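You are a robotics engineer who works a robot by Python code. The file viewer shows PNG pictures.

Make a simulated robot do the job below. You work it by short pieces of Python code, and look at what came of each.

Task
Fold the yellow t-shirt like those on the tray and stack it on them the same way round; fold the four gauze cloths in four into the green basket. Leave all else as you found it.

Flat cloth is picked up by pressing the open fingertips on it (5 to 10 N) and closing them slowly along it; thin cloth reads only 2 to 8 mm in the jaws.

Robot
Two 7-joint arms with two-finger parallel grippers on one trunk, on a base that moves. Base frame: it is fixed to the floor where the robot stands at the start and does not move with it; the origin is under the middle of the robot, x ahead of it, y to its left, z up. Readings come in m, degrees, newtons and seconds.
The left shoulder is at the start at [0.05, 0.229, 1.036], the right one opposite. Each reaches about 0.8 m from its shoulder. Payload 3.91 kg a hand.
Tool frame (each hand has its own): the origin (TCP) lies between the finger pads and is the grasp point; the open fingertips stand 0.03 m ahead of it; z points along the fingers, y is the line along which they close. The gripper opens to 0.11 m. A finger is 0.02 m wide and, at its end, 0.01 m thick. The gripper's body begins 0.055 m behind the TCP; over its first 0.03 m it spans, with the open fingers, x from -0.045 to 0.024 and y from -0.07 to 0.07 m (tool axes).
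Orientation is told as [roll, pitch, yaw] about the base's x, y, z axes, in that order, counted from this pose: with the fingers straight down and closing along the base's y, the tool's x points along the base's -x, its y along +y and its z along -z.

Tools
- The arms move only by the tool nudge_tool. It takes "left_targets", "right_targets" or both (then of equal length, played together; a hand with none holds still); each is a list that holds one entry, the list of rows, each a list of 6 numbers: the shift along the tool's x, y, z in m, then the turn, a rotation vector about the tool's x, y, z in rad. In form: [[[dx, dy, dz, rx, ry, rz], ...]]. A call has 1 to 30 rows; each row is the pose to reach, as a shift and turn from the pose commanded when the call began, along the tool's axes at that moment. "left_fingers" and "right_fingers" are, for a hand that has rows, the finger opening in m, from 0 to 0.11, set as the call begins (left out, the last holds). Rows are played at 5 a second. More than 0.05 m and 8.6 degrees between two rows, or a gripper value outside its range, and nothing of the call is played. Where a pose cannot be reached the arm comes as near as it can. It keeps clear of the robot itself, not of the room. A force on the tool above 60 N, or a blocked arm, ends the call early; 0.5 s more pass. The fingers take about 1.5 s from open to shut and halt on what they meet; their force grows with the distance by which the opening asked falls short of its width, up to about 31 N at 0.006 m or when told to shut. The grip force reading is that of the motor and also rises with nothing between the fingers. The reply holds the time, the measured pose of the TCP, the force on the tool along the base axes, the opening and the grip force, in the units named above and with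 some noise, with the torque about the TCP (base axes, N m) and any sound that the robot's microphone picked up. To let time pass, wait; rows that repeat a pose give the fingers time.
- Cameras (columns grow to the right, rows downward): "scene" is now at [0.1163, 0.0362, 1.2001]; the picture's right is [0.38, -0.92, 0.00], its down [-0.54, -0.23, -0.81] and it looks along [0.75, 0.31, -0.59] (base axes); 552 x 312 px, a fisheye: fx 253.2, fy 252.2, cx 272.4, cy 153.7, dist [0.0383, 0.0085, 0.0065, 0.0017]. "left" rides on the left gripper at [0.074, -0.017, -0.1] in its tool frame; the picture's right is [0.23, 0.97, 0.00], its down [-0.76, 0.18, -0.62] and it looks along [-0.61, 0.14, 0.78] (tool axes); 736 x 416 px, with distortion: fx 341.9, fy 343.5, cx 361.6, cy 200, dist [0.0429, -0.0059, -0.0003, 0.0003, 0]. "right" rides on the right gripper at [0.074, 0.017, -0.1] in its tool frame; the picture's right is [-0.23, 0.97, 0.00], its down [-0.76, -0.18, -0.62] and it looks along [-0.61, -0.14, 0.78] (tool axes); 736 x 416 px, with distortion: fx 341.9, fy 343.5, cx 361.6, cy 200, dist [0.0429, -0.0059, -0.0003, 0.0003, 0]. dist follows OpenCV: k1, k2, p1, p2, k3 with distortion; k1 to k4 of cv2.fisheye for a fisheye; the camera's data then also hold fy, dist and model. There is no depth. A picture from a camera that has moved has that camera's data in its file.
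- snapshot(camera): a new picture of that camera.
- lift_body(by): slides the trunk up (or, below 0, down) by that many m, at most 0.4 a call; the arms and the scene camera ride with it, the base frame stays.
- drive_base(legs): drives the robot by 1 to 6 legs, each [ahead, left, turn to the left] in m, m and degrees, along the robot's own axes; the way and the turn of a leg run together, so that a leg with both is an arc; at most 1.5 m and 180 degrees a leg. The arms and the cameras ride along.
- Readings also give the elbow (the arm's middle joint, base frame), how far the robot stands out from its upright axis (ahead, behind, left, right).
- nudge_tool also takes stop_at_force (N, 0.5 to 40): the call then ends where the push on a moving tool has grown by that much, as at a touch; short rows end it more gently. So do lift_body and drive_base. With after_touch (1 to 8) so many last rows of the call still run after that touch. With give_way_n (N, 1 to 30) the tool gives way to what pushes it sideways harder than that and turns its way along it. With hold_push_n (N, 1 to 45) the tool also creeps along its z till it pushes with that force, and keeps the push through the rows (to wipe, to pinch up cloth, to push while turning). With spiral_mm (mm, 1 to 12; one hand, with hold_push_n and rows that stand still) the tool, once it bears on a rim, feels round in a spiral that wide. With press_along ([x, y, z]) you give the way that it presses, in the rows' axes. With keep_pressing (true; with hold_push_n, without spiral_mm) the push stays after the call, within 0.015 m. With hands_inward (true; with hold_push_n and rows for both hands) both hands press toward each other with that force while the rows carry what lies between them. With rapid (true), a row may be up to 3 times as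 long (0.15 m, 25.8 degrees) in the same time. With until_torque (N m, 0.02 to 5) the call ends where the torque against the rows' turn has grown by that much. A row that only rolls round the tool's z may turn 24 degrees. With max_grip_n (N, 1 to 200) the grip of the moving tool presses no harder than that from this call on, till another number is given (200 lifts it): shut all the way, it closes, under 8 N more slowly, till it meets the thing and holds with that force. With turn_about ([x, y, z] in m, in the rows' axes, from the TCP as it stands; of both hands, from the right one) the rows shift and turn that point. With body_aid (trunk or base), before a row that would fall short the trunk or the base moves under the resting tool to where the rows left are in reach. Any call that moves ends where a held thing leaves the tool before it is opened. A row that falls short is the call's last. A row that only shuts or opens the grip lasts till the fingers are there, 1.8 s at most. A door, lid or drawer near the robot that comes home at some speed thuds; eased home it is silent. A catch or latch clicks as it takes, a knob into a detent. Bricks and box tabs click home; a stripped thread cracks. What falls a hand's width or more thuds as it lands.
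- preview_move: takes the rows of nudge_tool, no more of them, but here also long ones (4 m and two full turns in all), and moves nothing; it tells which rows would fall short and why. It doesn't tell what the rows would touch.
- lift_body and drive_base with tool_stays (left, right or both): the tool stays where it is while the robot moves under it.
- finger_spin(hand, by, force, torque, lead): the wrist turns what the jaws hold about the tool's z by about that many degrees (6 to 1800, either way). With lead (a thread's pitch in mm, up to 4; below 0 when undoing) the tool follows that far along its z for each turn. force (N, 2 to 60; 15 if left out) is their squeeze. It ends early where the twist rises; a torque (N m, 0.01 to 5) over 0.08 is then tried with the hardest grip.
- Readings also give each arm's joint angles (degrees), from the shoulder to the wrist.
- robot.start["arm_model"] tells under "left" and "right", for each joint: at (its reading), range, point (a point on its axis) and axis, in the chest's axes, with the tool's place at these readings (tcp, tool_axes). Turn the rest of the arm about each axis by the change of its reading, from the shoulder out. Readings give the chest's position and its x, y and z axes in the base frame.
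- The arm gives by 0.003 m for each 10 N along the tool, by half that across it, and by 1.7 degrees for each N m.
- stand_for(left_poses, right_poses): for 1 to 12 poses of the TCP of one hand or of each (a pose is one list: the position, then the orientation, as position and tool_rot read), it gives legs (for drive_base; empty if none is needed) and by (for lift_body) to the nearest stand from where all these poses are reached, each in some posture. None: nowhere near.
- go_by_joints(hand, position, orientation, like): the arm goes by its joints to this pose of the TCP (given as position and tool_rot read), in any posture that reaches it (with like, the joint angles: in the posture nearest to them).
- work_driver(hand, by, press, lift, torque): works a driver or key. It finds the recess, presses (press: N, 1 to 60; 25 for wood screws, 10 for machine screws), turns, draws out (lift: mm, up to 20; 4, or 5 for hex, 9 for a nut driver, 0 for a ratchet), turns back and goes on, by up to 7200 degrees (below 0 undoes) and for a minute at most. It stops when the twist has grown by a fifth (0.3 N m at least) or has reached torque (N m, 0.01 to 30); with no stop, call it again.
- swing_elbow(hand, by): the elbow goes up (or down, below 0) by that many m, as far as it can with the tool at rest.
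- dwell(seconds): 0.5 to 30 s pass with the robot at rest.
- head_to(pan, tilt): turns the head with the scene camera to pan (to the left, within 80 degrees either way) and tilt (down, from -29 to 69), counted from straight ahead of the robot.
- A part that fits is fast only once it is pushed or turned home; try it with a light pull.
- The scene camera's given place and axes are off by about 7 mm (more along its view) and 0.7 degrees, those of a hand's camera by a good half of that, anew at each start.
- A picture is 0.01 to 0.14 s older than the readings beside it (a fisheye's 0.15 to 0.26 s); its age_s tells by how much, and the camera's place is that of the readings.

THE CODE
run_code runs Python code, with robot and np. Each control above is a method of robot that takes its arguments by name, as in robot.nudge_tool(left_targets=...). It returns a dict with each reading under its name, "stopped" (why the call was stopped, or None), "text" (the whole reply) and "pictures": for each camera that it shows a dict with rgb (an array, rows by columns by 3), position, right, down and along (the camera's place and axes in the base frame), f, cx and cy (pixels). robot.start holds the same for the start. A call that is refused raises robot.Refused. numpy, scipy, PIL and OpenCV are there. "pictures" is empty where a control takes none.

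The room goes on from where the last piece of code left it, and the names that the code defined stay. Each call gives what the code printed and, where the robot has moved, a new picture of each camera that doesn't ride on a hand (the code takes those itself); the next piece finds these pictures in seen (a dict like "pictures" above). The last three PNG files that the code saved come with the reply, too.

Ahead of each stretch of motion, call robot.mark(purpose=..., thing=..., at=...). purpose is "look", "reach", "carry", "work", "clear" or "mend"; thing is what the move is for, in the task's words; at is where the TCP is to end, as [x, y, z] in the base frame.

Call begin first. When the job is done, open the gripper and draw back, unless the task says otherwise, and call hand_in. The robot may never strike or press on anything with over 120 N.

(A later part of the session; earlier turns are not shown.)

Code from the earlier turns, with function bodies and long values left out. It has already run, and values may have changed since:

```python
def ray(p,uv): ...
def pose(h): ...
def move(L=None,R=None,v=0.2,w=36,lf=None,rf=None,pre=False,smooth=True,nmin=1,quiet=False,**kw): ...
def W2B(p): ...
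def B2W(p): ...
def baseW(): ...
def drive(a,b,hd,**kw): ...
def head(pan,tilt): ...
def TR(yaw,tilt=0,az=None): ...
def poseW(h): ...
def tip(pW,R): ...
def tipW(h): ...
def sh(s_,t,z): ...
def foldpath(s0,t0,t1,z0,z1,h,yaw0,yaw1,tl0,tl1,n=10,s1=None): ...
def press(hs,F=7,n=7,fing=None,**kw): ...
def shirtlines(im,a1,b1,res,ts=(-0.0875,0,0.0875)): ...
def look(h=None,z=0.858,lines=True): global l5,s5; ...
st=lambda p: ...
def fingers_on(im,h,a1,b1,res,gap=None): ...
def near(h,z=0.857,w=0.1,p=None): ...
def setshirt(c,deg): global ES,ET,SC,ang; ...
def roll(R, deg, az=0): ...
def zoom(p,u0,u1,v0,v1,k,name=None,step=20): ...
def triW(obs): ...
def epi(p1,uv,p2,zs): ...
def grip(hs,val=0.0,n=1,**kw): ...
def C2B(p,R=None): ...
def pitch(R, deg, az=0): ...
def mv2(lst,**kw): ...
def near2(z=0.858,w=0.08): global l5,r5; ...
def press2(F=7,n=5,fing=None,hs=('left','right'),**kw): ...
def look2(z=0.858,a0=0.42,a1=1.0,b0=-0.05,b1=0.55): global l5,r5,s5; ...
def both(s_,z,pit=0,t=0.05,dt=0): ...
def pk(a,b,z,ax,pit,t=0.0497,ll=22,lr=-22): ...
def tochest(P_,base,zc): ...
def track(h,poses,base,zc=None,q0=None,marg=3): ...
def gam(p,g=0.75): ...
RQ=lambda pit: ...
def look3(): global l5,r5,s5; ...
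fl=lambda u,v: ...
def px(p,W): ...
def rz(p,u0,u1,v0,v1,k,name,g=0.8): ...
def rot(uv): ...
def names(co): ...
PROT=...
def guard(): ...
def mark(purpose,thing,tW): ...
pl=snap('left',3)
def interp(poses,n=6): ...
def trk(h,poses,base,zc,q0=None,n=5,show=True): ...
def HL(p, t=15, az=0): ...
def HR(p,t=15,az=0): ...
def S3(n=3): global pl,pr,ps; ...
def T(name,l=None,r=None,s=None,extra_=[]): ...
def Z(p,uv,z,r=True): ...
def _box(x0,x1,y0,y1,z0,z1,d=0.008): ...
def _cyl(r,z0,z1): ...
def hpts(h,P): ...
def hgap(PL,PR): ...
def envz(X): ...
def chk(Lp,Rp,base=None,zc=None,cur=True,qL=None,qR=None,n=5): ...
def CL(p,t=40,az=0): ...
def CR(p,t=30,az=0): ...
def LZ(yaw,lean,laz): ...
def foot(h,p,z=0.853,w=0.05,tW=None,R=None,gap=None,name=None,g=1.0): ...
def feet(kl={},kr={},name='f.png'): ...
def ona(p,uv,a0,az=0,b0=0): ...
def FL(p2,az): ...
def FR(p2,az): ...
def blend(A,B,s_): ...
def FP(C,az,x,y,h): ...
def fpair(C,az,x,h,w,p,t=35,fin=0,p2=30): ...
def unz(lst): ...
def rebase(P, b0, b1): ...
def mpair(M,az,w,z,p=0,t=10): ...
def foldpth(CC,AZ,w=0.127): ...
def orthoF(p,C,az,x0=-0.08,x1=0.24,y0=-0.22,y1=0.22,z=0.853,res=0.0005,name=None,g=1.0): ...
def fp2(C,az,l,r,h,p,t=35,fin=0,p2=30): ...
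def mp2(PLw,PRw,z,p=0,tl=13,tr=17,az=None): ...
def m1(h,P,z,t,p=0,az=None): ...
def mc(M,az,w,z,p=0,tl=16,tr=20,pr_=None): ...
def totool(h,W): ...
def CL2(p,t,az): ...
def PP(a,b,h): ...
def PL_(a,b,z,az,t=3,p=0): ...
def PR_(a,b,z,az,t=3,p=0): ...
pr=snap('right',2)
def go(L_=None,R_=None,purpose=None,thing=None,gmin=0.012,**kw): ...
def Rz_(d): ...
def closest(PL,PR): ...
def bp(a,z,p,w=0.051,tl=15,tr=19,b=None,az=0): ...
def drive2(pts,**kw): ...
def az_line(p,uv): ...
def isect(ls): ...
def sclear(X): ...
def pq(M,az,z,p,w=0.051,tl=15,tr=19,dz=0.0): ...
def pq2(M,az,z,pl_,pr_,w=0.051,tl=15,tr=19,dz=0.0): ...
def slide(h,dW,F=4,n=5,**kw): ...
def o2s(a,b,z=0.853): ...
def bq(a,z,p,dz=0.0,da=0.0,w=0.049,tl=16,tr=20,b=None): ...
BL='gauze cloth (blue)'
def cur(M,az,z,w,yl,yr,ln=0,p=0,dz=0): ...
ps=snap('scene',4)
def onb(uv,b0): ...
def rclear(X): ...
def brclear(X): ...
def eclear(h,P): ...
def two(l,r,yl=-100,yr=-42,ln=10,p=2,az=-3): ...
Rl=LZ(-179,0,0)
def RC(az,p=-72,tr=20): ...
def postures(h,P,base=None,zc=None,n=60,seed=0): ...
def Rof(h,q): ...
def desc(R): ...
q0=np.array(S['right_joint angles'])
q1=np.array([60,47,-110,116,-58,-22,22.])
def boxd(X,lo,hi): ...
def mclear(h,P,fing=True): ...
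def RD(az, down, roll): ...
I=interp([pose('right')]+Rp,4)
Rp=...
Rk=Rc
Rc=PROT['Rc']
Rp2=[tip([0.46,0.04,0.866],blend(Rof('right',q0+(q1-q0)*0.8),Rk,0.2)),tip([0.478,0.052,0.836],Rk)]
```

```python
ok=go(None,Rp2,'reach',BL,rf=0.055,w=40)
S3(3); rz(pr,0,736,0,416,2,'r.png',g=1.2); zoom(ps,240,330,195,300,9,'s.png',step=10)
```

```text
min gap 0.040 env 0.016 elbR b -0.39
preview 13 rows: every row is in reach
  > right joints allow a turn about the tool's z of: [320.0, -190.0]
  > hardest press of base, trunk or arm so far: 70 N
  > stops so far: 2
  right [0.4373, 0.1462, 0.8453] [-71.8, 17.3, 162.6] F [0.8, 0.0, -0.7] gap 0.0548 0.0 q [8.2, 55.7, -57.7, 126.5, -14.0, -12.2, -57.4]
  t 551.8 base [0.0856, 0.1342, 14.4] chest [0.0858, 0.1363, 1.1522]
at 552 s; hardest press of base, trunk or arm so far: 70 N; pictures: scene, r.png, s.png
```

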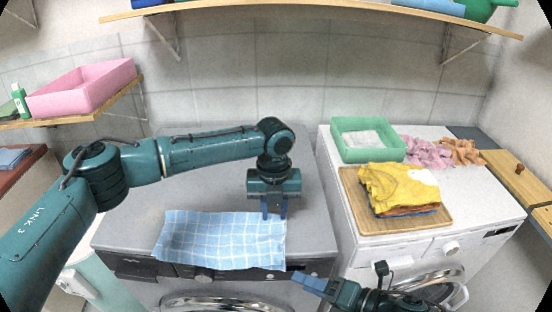

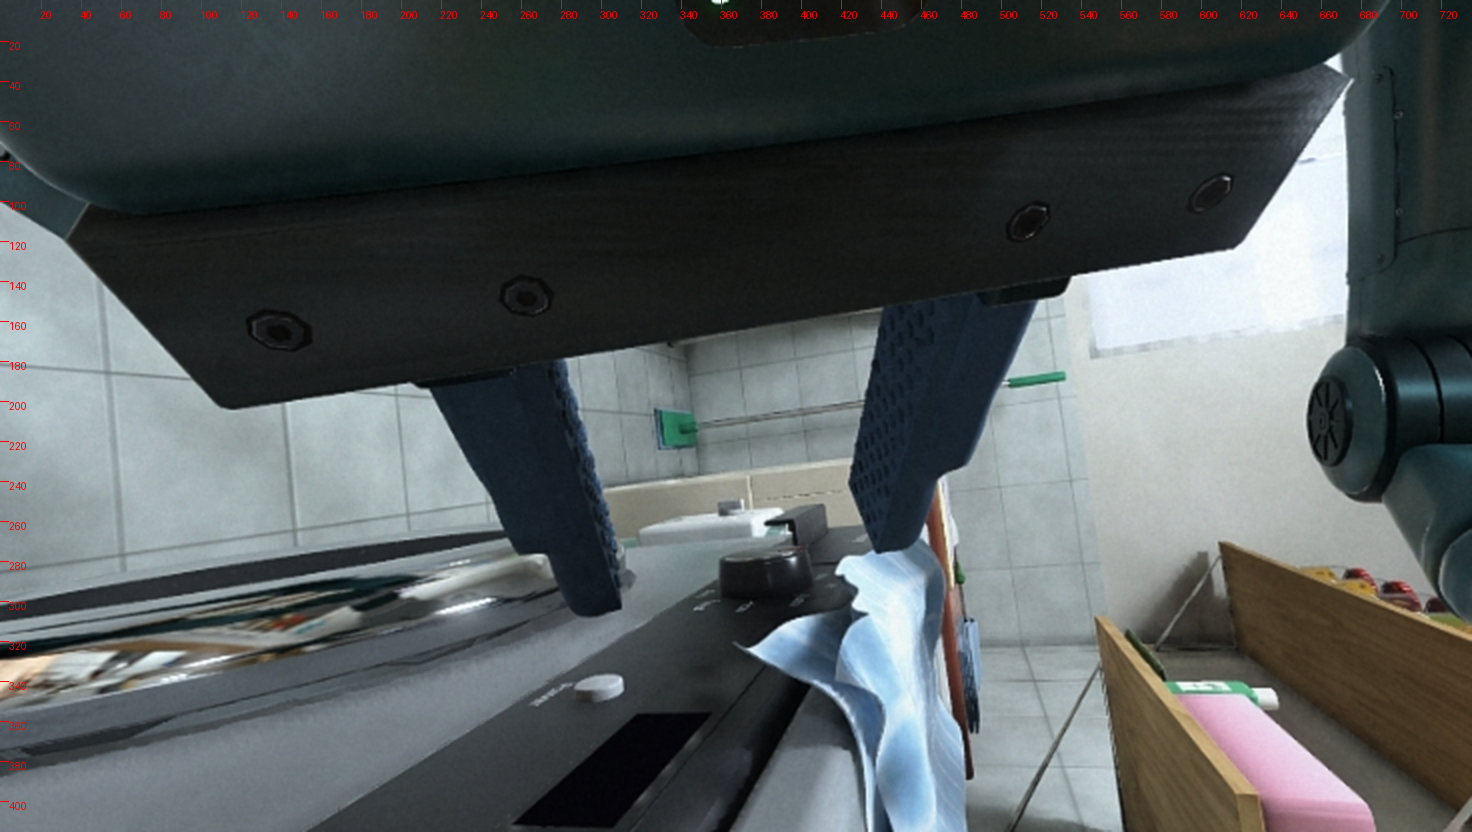

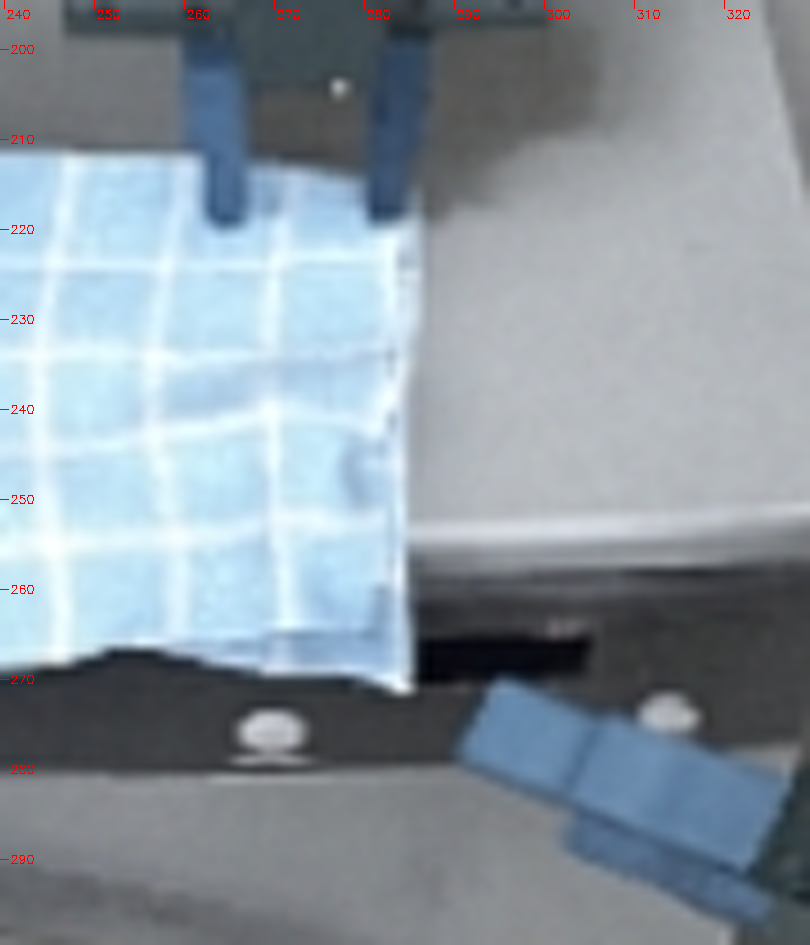

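```python
T('bot',r=(368,322),s=(285.5,271.5)); T('top',r=(418,341),s=(282.5,264.5)); T('button',r=(299,341),s=(269.8,275.8))
rz(pr,340,500,260,416,6,'r.png',g=1.2)
for nm,uv in[('edge top',(425,400)),('edge low',(385,385)),('panel',(300,400))]: print(nm,B2W(onb(pr,rot(uv),0.078)) if False else None)
```

```text
bot [0.5089 0.0777 0.8233] [0.0011, 0.0011]
top [0.5178 0.084  0.8452] [0.0023, 0.0023]
button [0.5295 0.1114 0.7629] [0.002, 0.002]
edge top None
edge low None
panel None
at 552 s; hardest press of base, trunk or arm so far: 70 N; pictures: r.png
```

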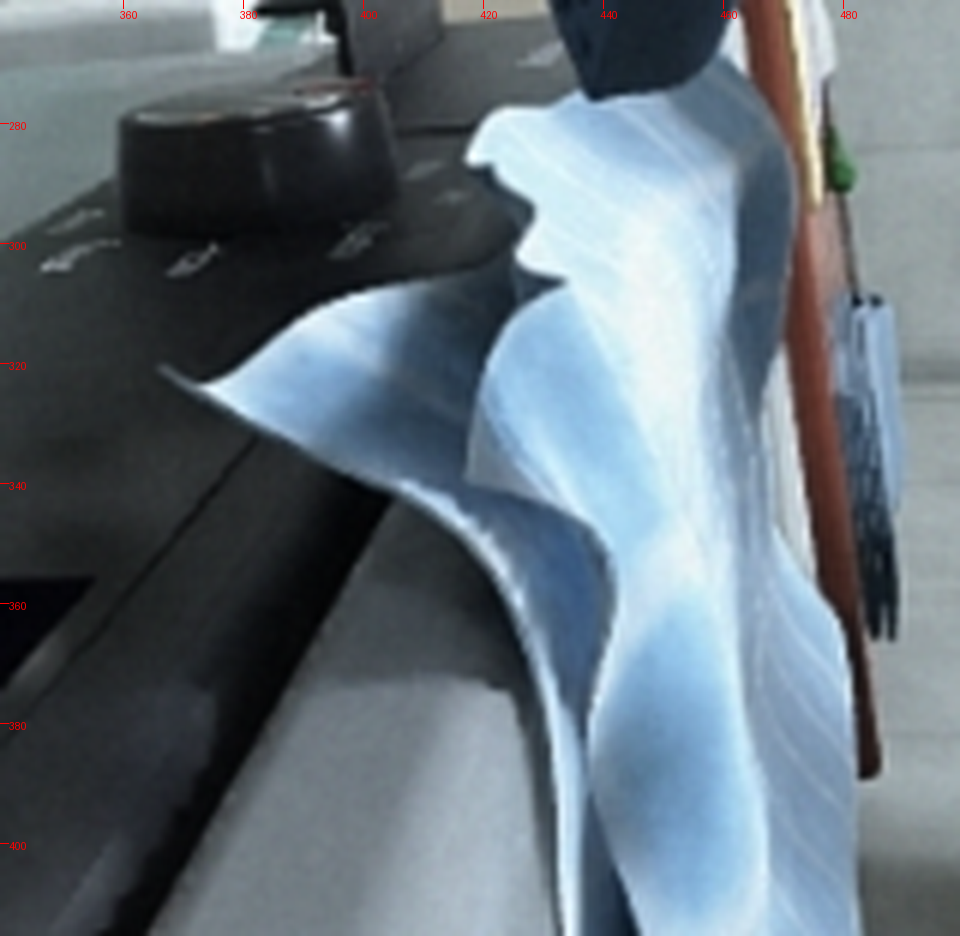

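```python
def atb(p,uv,b0):
    o_=B2W(p['position']); d=B2W(np.ravel(ray(p,rot(uv)))); return np.round(o_+d*(b0-o_[1])/d[1],4)
for nm,uv,b0 in[('bot tip',(366,321),0.078),('bot',(400,340),0.078),('bot',(421,355),0.078),('bot',(431,380),0.078),('top tip',(418,340),0.083),('top',(440,352),0.083),('top hem',(421,318),0.105),('top crest',(462,340),0.105),('slab',(400,345),0.078),('slab',(424,372),0.078)]: print(nm,atb(pr,uv,b0))
print(tipW('right'))
def fingpts(P,gap):
    t=B2W(P[0]+0.03*P[1][:,2]); x,y,z=[B2W(P[1][:,i]) for i in range(3)]
    return {k:np.round([t+s*y*(gap/2)+x*0.01,t+s*y*(gap/2)-x*0.01,t+s*y*(gap/2+.01)+x*0.01,t+s*y*(gap/2)-z*0.03],4) for k,s in(('+y',1),('-y',-1))}
print(fingpts(tip([0.513,0.100,0.836],Rk),0.055)); print(fingpts(tip([0.521,0.100,0.851],Rk),0.003))
```

```text
bot tip [0.5075 0.078  0.8216]
bot [0.5173 0.078  0.8385]
bot [0.5246 0.078  0.8482]
bot [0.5364 0.078  0.8516]
top tip [0.5191 0.083  0.8465]
top [0.5251 0.083  0.8568]
top hem [0.5142 0.105  0.8452]
top crest [0.5267 0.105  0.8664]
slab [0.5198 0.078  0.8382]
slab [0.5327 0.078  0.8486]
[0.4777 0.0523 0.8364]
{'+y': array([[0.523 , 0.0836, 0.8139],
       [0.5069, 0.0939, 0.808 ],
       [0.5238, 0.0795, 0.8048],
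       [0.4973, 0.0661, 0.8198]]), '-y': array([[0.5191, 0.1061, 0.864 ],
       [0.503 , 0.1164, 0.8581],
       [0.5183, 0.1102, 0.8731],
       [0.4933, 0.0887, 0.8698]])}
{'+y': array([[0.5292, 0.0942, 0.8526],
       [0.5131, 0.1045, 0.8467],
       [0.5299, 0.0901, 0.8435],
       [0.5034, 0.0768, 0.8584]]), '-y': array([[0.5289, 0.0955, 0.8553],
       [0.5128, 0.1058, 0.8494],
       [0.5282, 0.0996, 0.8644],
       [0.5032, 0.078 , 0.8611]])}
at 552 s; hardest press of base, trunk or arm so far: 70 N; pictures: none, as the robot has not moved
```

```python
Rp=[tip([0.497,0.074,0.834],Rk),tip([0.513,0.100,0.836],Rk),tip([0.515,0.108,0.852],Rk)]
print([round(mclear('right',P),3) for P in Rp])
mark('reach',BL,[0.508,0.085,0.875]); move(R=Rp,v=0.06,rf=0.058,stop_at_force=8)
S3(2); rz(pr,240,540,200,416,4,'r.png',g=1.2); zoom(ps,240,330,195,300,9,'s.png',step=10)
```

```text
[np.float64(0.044), np.float64(0.022), np.float64(0.029)]
  > right joints allow a turn about the tool's z of: [220.0, -190.0]
  > hardest press of base, trunk or arm so far: 70 N
  > stops so far: 2
  right [0.4592, 0.2091, 0.8601] [-72.2, 17.1, 162.0] F [0.6, 0.3, -0.5] gap 0.058 0.1 q [22.1, 45.5, -66.0, 122.7, -5.6, -21.4, -62.1]
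  t 555.4 base [0.0856, 0.1342, 14.4] chest [0.0855, 0.1361, 1.1503]
at 555 s; hardest press of base, trunk or arm so far: 70 N; pictures: scene, r.png, s.png
```

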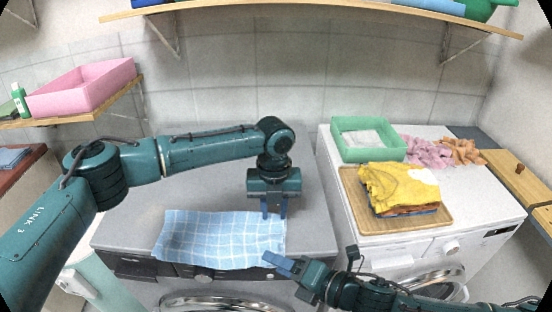

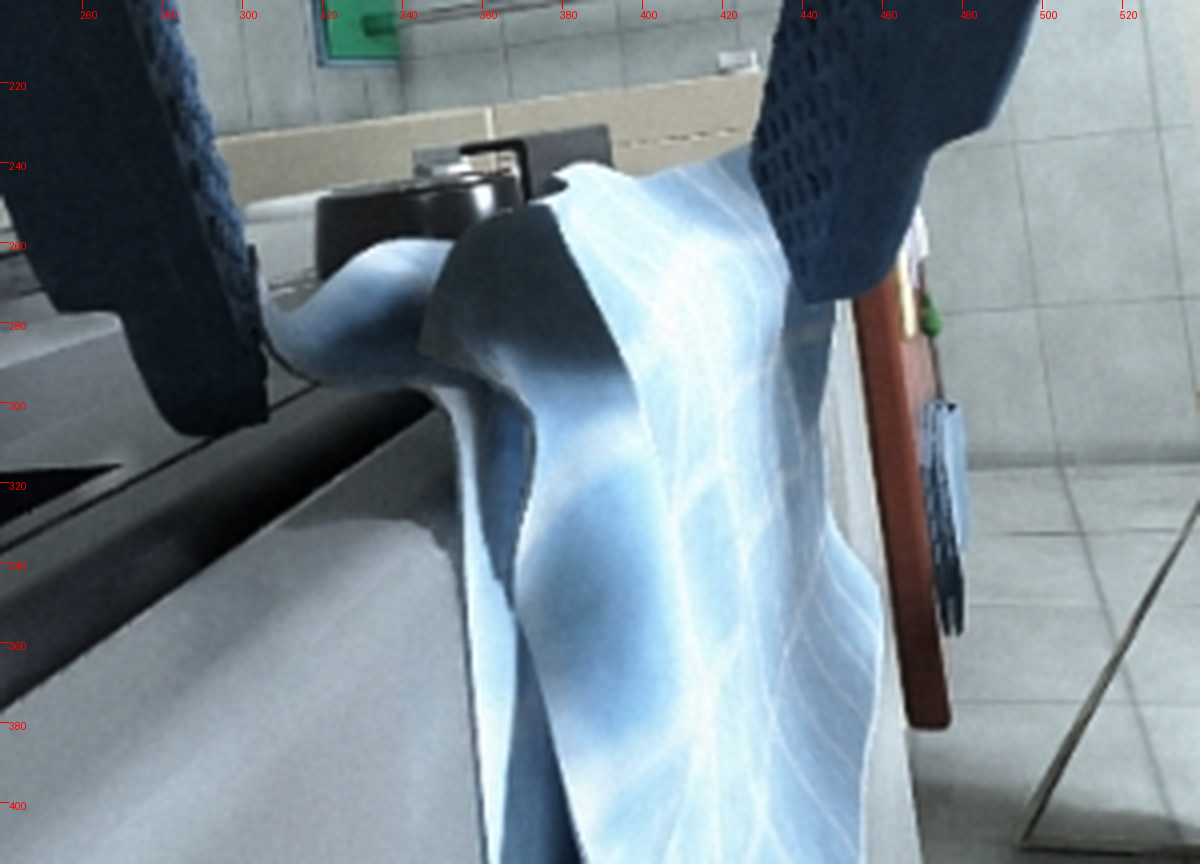

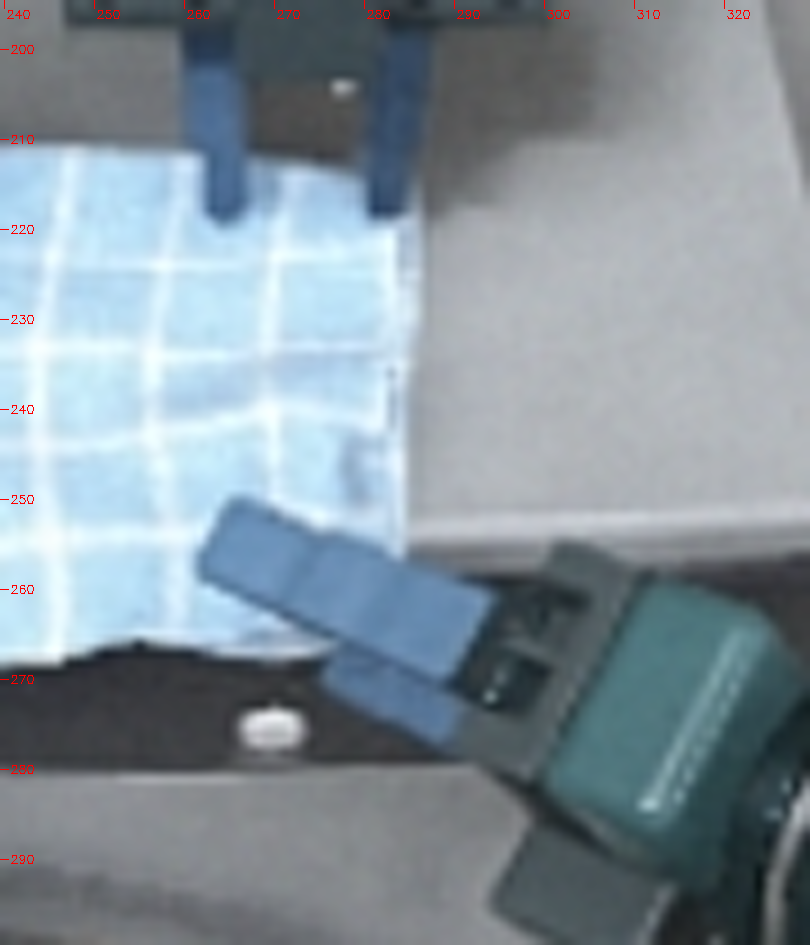

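```python
Rp=[tip([0.509,0.103,0.858],Rk),tip([0.509,0.102,0.868],Rk),tip([0.516,0.104,0.871],Rk),tip([0.525,0.107,0.871],Rk)]
move(R=Rp,v=0.025,rf=0.026,stop_at_force=8)
S3(2); rz(pr,280,500,200,416,4,'r.png',g=1.2); zoom(ps,240,330,195,300,9,'s.png',step=10)
```

```text
> right joints allow a turn about the tool's z of: [220.0, -190.0]
  > hardest press of base, trunk or arm so far: 70 N
  > stops so far: 2
  right [0.4694, 0.212, 0.8806] [-72.1, 17.0, 162.4] F [0.9, -0.2, -0.3] gap 0.0258 0.1 q [27.5, 46.4, -67.7, 124.1, -0.8, -23.3, -62.4]
  t 557.7 base [0.0856, 0.1342, 14.4] chest [0.0855, 0.1362, 1.1503]
at 558 s; hardest press of base, trunk or arm so far: 70 N; pictures: scene, r.png, s.png
```

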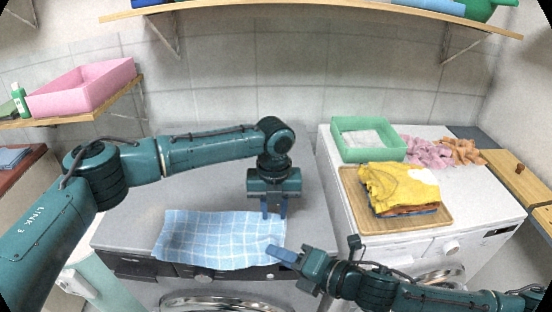

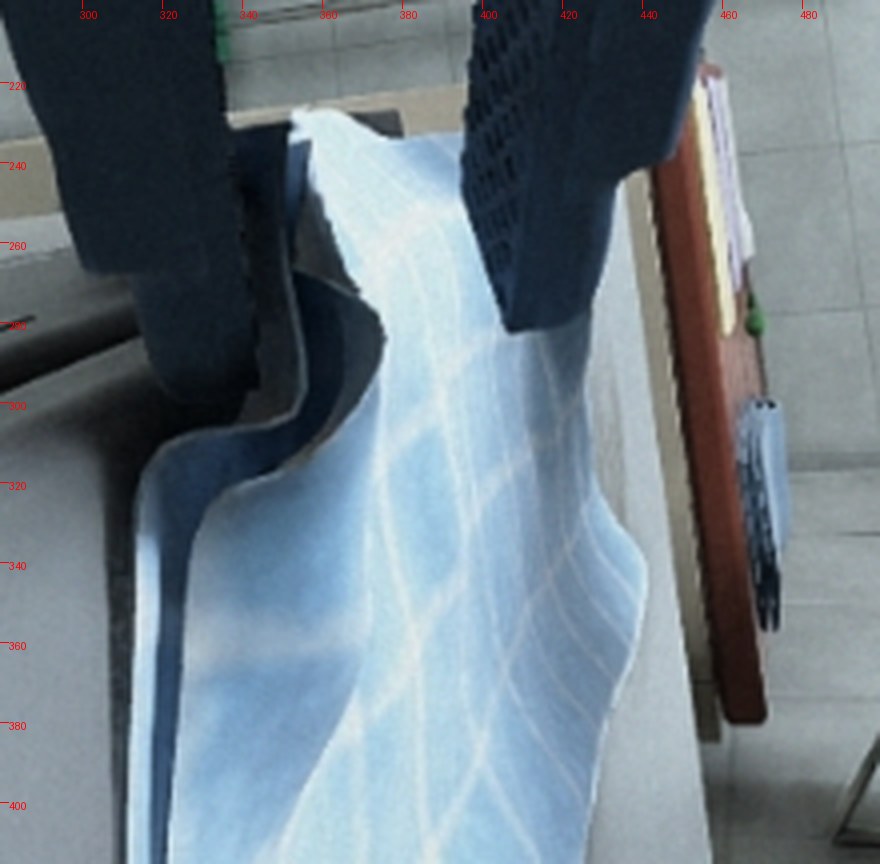

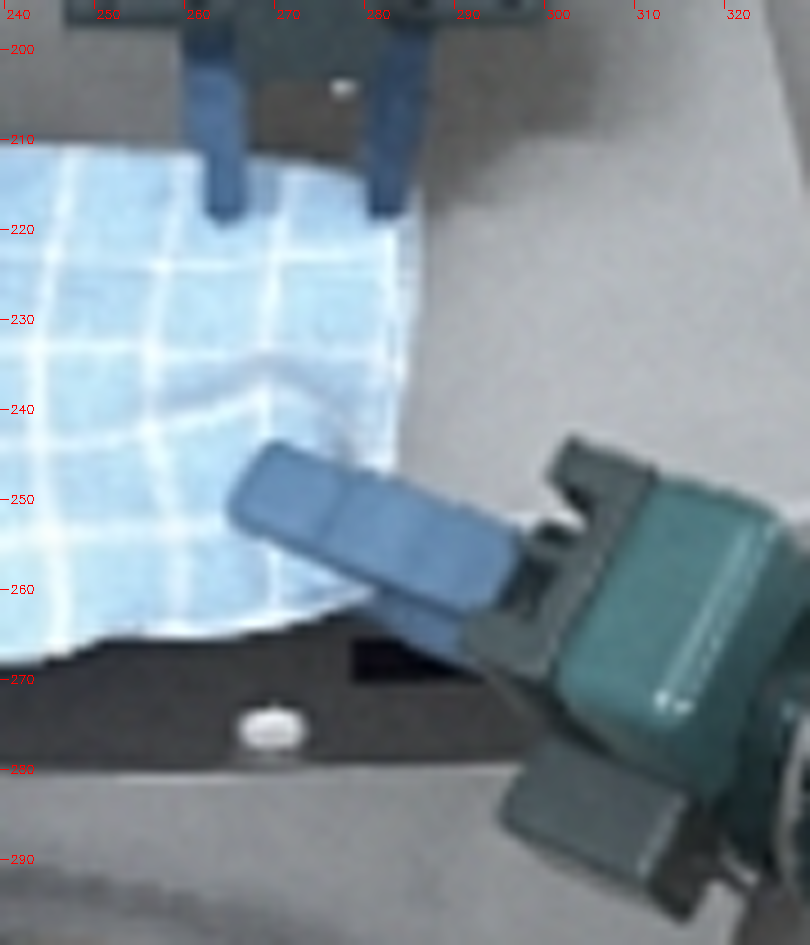

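```python
mark('reach',BL,[0.508,0.085,0.88]); grip('right',0.0,1,max_grip_n=12)
mark('reach',BL,[0.636,0.101,0.881])
press('left',7,4); press('left',7,2,fing=0.0,max_grip_n=7.5)
S3(3); rz(pr,280,500,200,416,4,'r.png',g=1.0); rz(pl,230,530,110,340,4,'l.png',g=1.2); zoom(ps,240,330,195,300,9,'s.png',step=10)
```

```text
right tip [0.5256 0.1077 0.8716] F [1.0, -0.3, -0.3] gap 0.0023 12.7 t 559.7
  > left_mean force: [-0.75, 0.67, 1.21]
  > right_mean force: [0.85, -0.42, -0.3]
  > left joints allow a turn about the tool's z of: [50.0, -290.0]
  > hardest press of base, trunk or arm so far: 70 N
  > stops so far: 2
  left tip [0.6354 0.1017 0.8522] F [-0.9, 1.2, 4.4] gap 0.0299 0.0 t 560.8
  > left_mean force: [-0.46, -0.41, 6.84]
  > right_mean force: [0.98, -0.36, -0.49]
  > left joints allow a turn about the tool's z of: [50.0, -290.0]
  > hardest press of base, trunk or arm so far: 70 N
  > stops so far: 2
  left tip [0.6358 0.1006 0.8523] F [-1.1, -0.2, 7.3] gap 0.0 23.2 t 563.3
at 563 s; hardest press of base, trunk or arm so far: 70 N; pictures: scene, r.png, l.png, s.png
```

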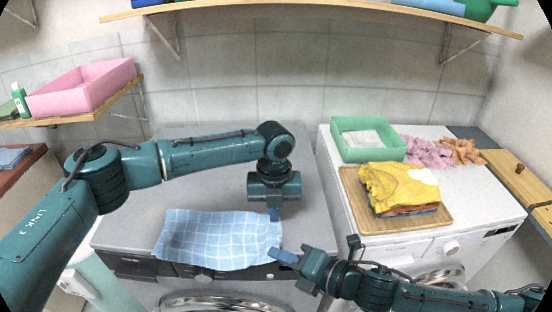

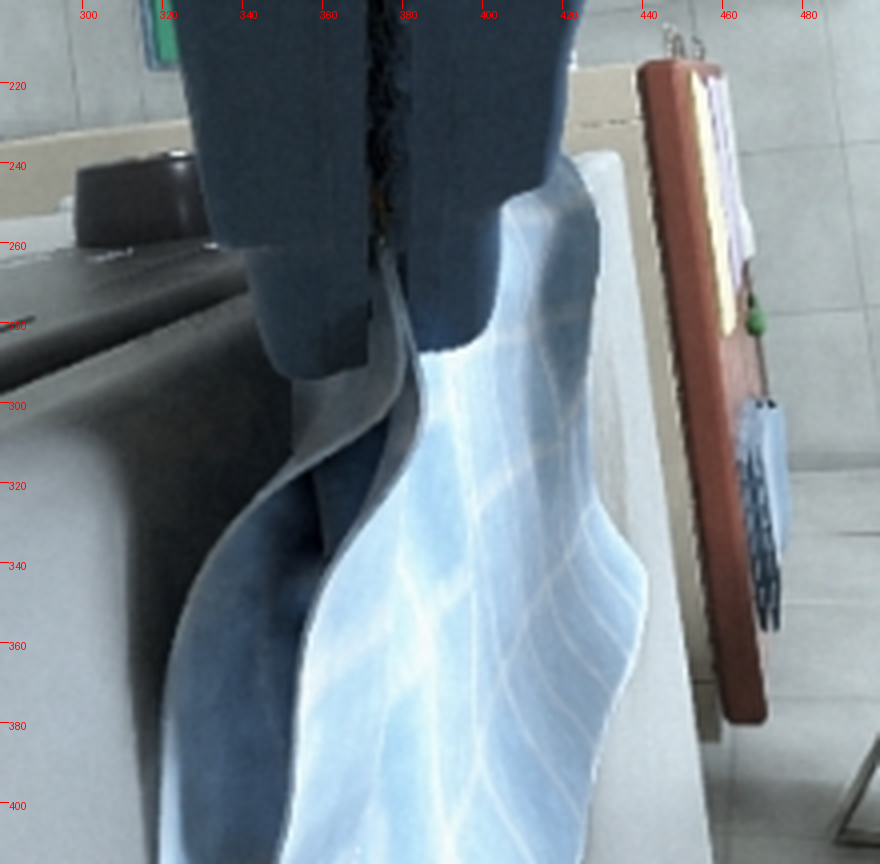

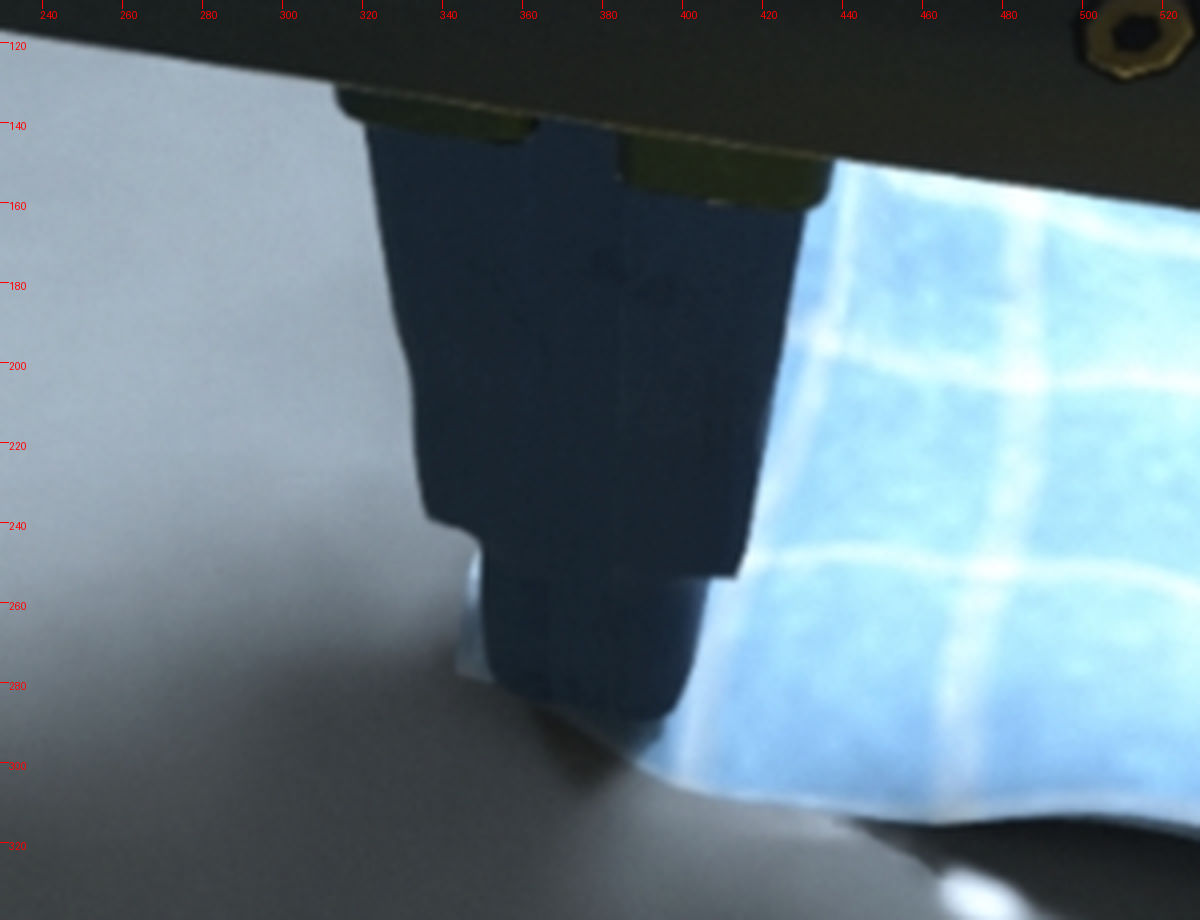

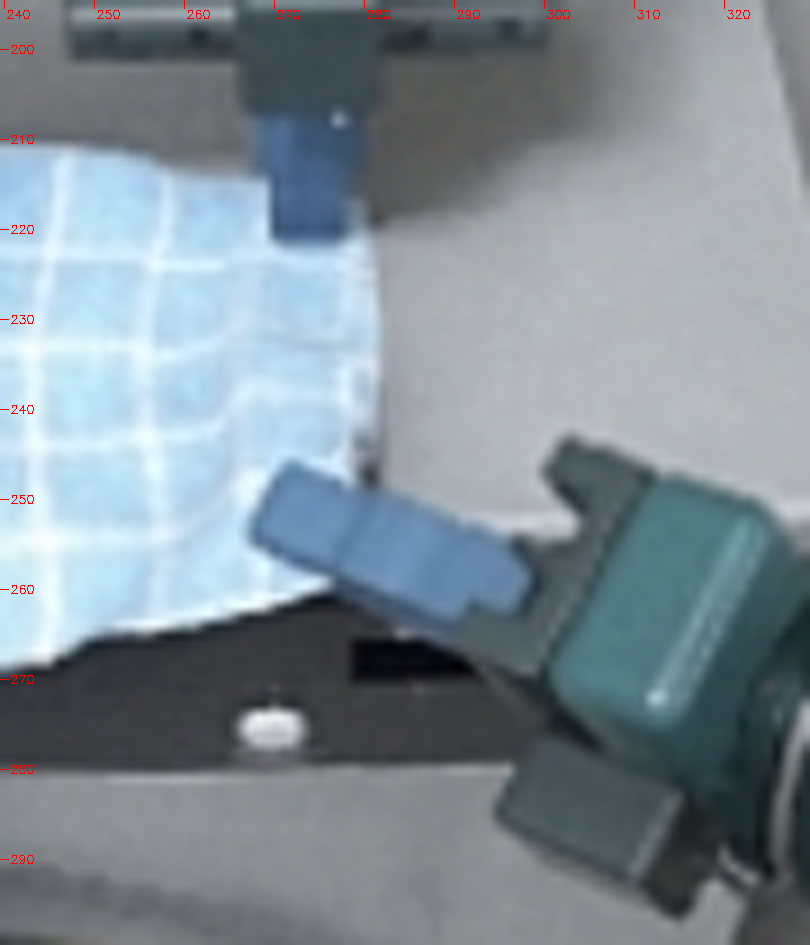

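```python
mark('mend',BL,[0.634,0.112,0.90])
move(L=[tip([0.636,0.101,0.864],Rl),tip([0.635,0.108,0.872],Rl)],v=0.05)
grip('left',0.034,1)
S3(3); rz(pl,230,630,110,380,3,'l.png',g=1.2); foot('left',pl,z=0.855,w=0.06,name='f.png'); zoom(ps,240,330,195,300,9,'s.png',step=10)
```

```text
> left joints allow a turn about the tool's z of: [50.0, -290.0]
  > hardest press of base, trunk or arm so far: 70 N
  > stops so far: 2
  left [0.5858, 0.2676, 0.8987] [-0.1, -0.2, -164.1] F [-0.7, 0.6, 0.5] gap 0.0 22.8 q [84.2, 8.8, -92.8, 69.9, 86.0, -84.8, -116.9]
  t 564.3 base [0.0856, 0.1342, 14.4] chest [0.0854, 0.1362, 1.1503]
  left tip [0.6347 0.1091 0.8688] F [-0.7, 0.5, 0.5] gap 0.0339 0.1 t 565.3
at 565 s; hardest press of base, trunk or arm so far: 70 N; pictures: scene, l.png, f.png, s.png
```

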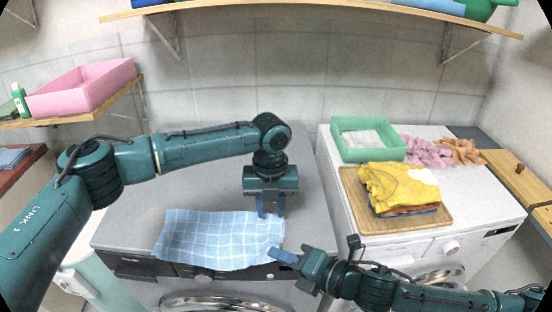

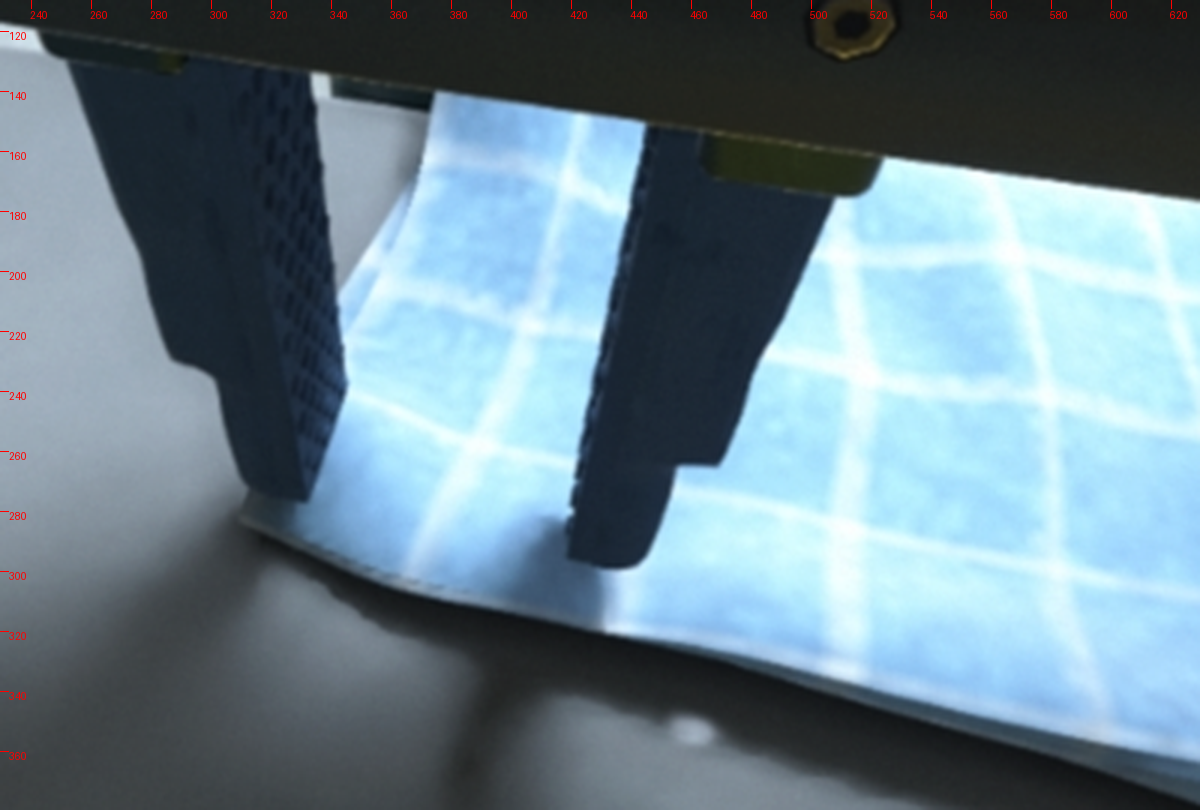

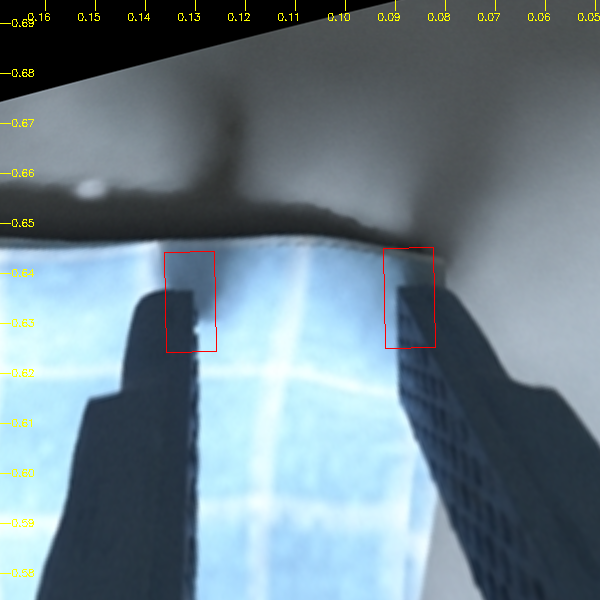

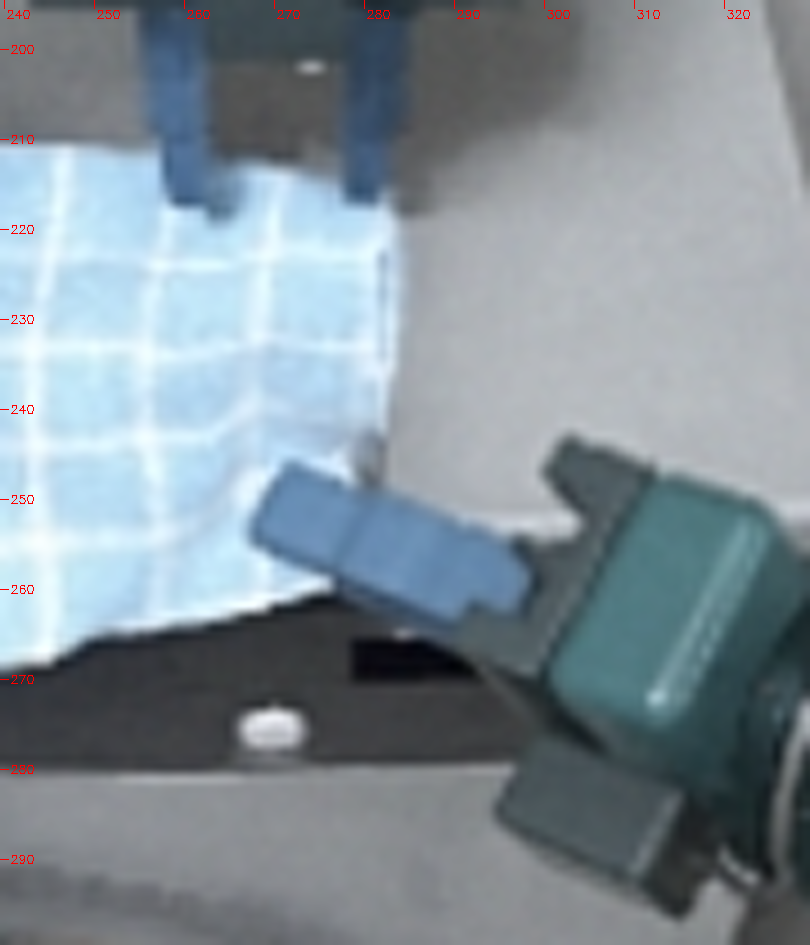

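```python
Rl2=LZ(-179,0.8,-90)
mark('reach',BL,[0.633,0.113,0.881])
move(L=[tip([0.633,0.113,0.858],Rl2)],v=0.05,quiet=True)
press('left',8.5,4); press('left',8.5,2,fing=0.0,max_grip_n=7.5)
S3(3); rz(pl,230,530,110,340,4,'l.png',g=1.0); zoom(ps,240,330,195,300,9,'s.png',step=10)
```

```text
> left joints allow a turn about the tool's z of: [50.0, -290.0]
  > hardest press of base, trunk or arm so far: 70 N
  > stops so far: 2
  > left_mean force: [-1.26, 0.93, 4.8]
  > right_mean force: [0.74, -0.18, -0.46]
  > left joints allow a turn about the tool's z of: [50.0, -290.0]
  > hardest press of base, trunk or arm so far: 70 N
  > stops so far: 2
  left tip [0.6335 0.113  0.852 ] F [-2.0, 1.2, 9.1] gap 0.0339 0.2 t 567.1
  > left_mean force: [-1.05, 0.11, 8.85]
  > right_mean force: [1.58, 0.06, -0.48]
  > left joints allow a turn about the tool's z of: [50.0, -290.0]
  > hardest press of base, trunk or arm so far: 70 N
  > stops so far: 2
  left tip [0.6335 0.1116 0.8523] F [-1.0, 0.1, 8.7] gap 0.0055 4.6 t 569.9
at 570 s; hardest press of base, trunk or arm so far: 70 N; pictures: scene, l.png, s.png
```

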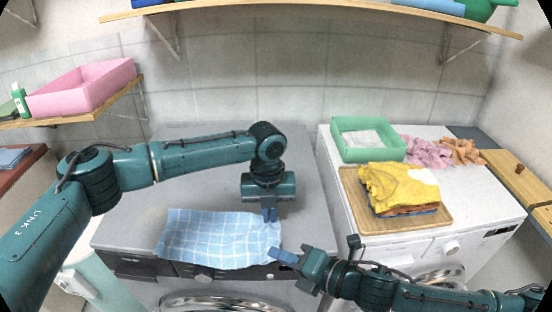

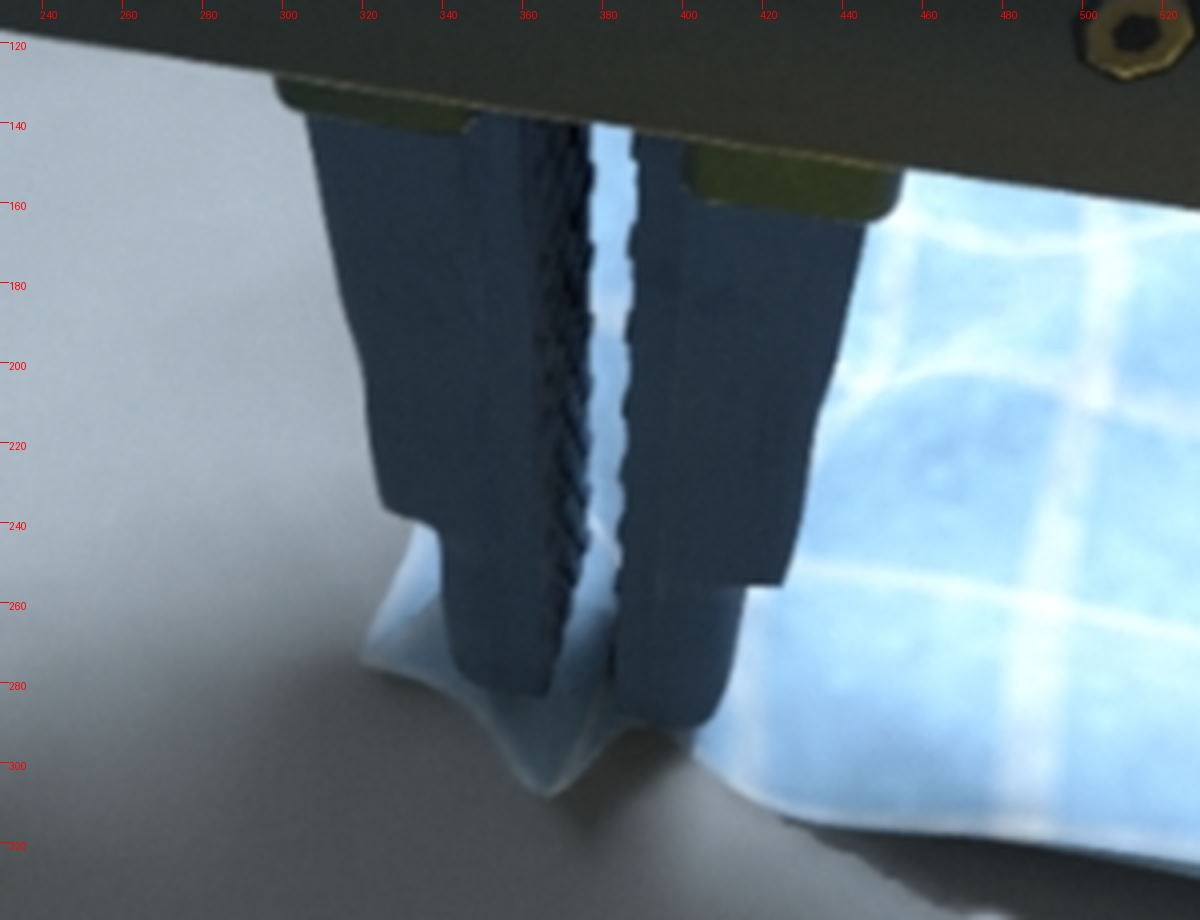

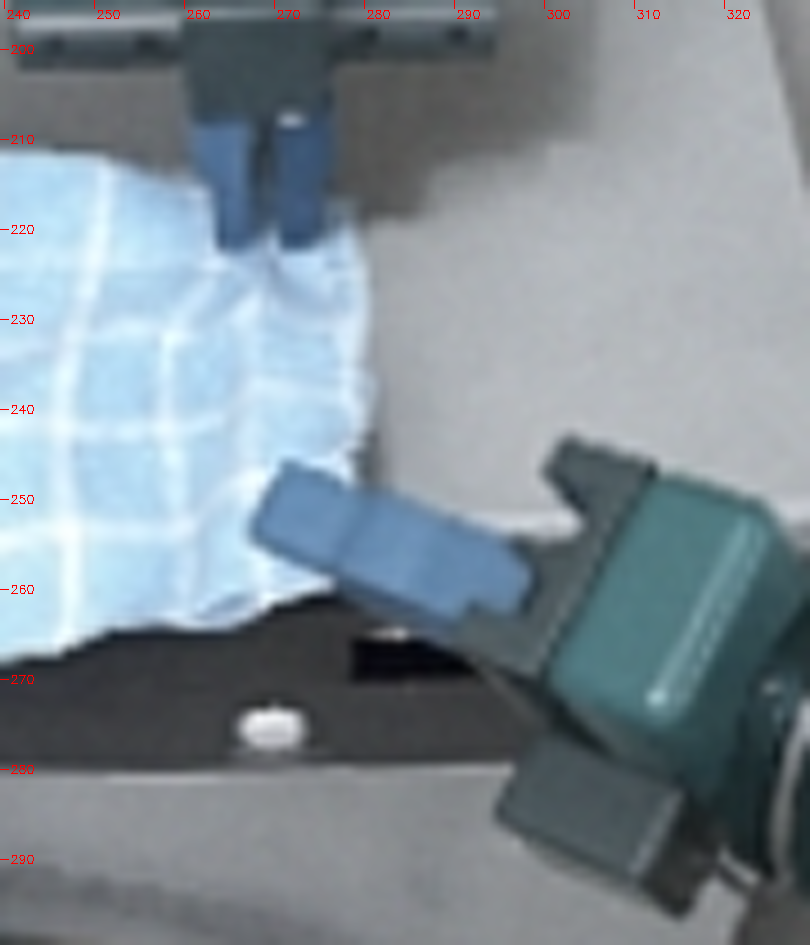

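```python
def split(W): return [w_[0] for w_ in W],[w_[1] for w_ in W]
Wp=[pq2([0.580,0.112],-92,0.885,0,-55,w=0.053,tl=3,tr=22,dz=0.015),
    pq2([0.584,0.125],-90,0.93,0,-26,w=0.052,tl=14,tr=21),
    pq2([0.588,0.17],-86,1.03,3,-15,w=0.051,tl=17,tr=21),
    pq2([0.595,0.20],-78,1.135,8,0,w=0.05,tl=17,tr=21),
    pq2([0.655,0.17],-38,1.2,30,30,w=0.05,tl=17,tr=21),
    pq2([0.737,0.108],0,1.245,52,52,w=0.05,tl=17,tr=21)]
Lp,Rp=split(Wp); chk(Lp,Rp)
print(np.round([mclear('right',P) for P in interp([pose('right')]+Rp[:2],5)],3))
print(move(L=Lp[:4],R=Rp[:4],pre=True)['text'][:500])
```

```text
0 L 0.000 [82, 10, -93, 71, 85, -83, -117] R 0.000 [27, 46, -68, 124, -1, -24, -62] elbR b -0.33 z 0.95 elbL z 1.11 gap 0.090 env 0.085 0.043
1 L 0.000 [84, 8, -91, 67, 88, -87, -122] R 0.000 [60, 48, -87, 125, 36, -32, -74] elbR b -0.34 z 0.97 elbL z 1.11 gap 0.050 env 0.090 0.050
2 L 0.000 [88, 5, -88, 54, 98, -100, -130] R 0.000 [83, 31, -90, 122, 59, -66, -79] elbR b -0.33 z 1.05 elbL z 1.12 gap 0.033 env 0.119 0.101
3 L 0.000 [96, 12, -82, 54, 105, -110, -129] R 0.000 [98, 16, -83, 110, 79, -82, -86] elbR b -0.25 z 1.13 elbL z 1.15 gap 0.038 env 0.098 0.151
4 L 0.000 [109, 16, -89, 49, 119, -112, -128] R 0.000 [112, 3, -79, 89, 92, -97, -105] elbR b -0.18 z 1.21 elbL z 1.19 gap 0.042 env 0.081 0.251
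5 L 0.000 [113, 32, -85, 68, 119, -83, -90] R 0.000 [118, 9, -82, 86, 82, -96, -162] elbR b -0.15 z 1.28 elbL z 1.25 gap 0.039 env 0.081 0.223
6 L 0.000 [124, 28, -98, 86, 84, -59, -33] R 0.074 [153, 15, -144, 100, 73, -16, -169] elbR b -0.21 z 1.34 elbL z 1.26 gap 0.039 env 0.122 0.125
[0.033 0.031 0.029 0.03  0.034 0.04  0.056 0.073 0.09  0.107 0.123]
preview 14 rows: every row is in reach
every row is in reach
at 570 s; hardest press of base, trunk or arm so far: 70 N; pictures: scene
```

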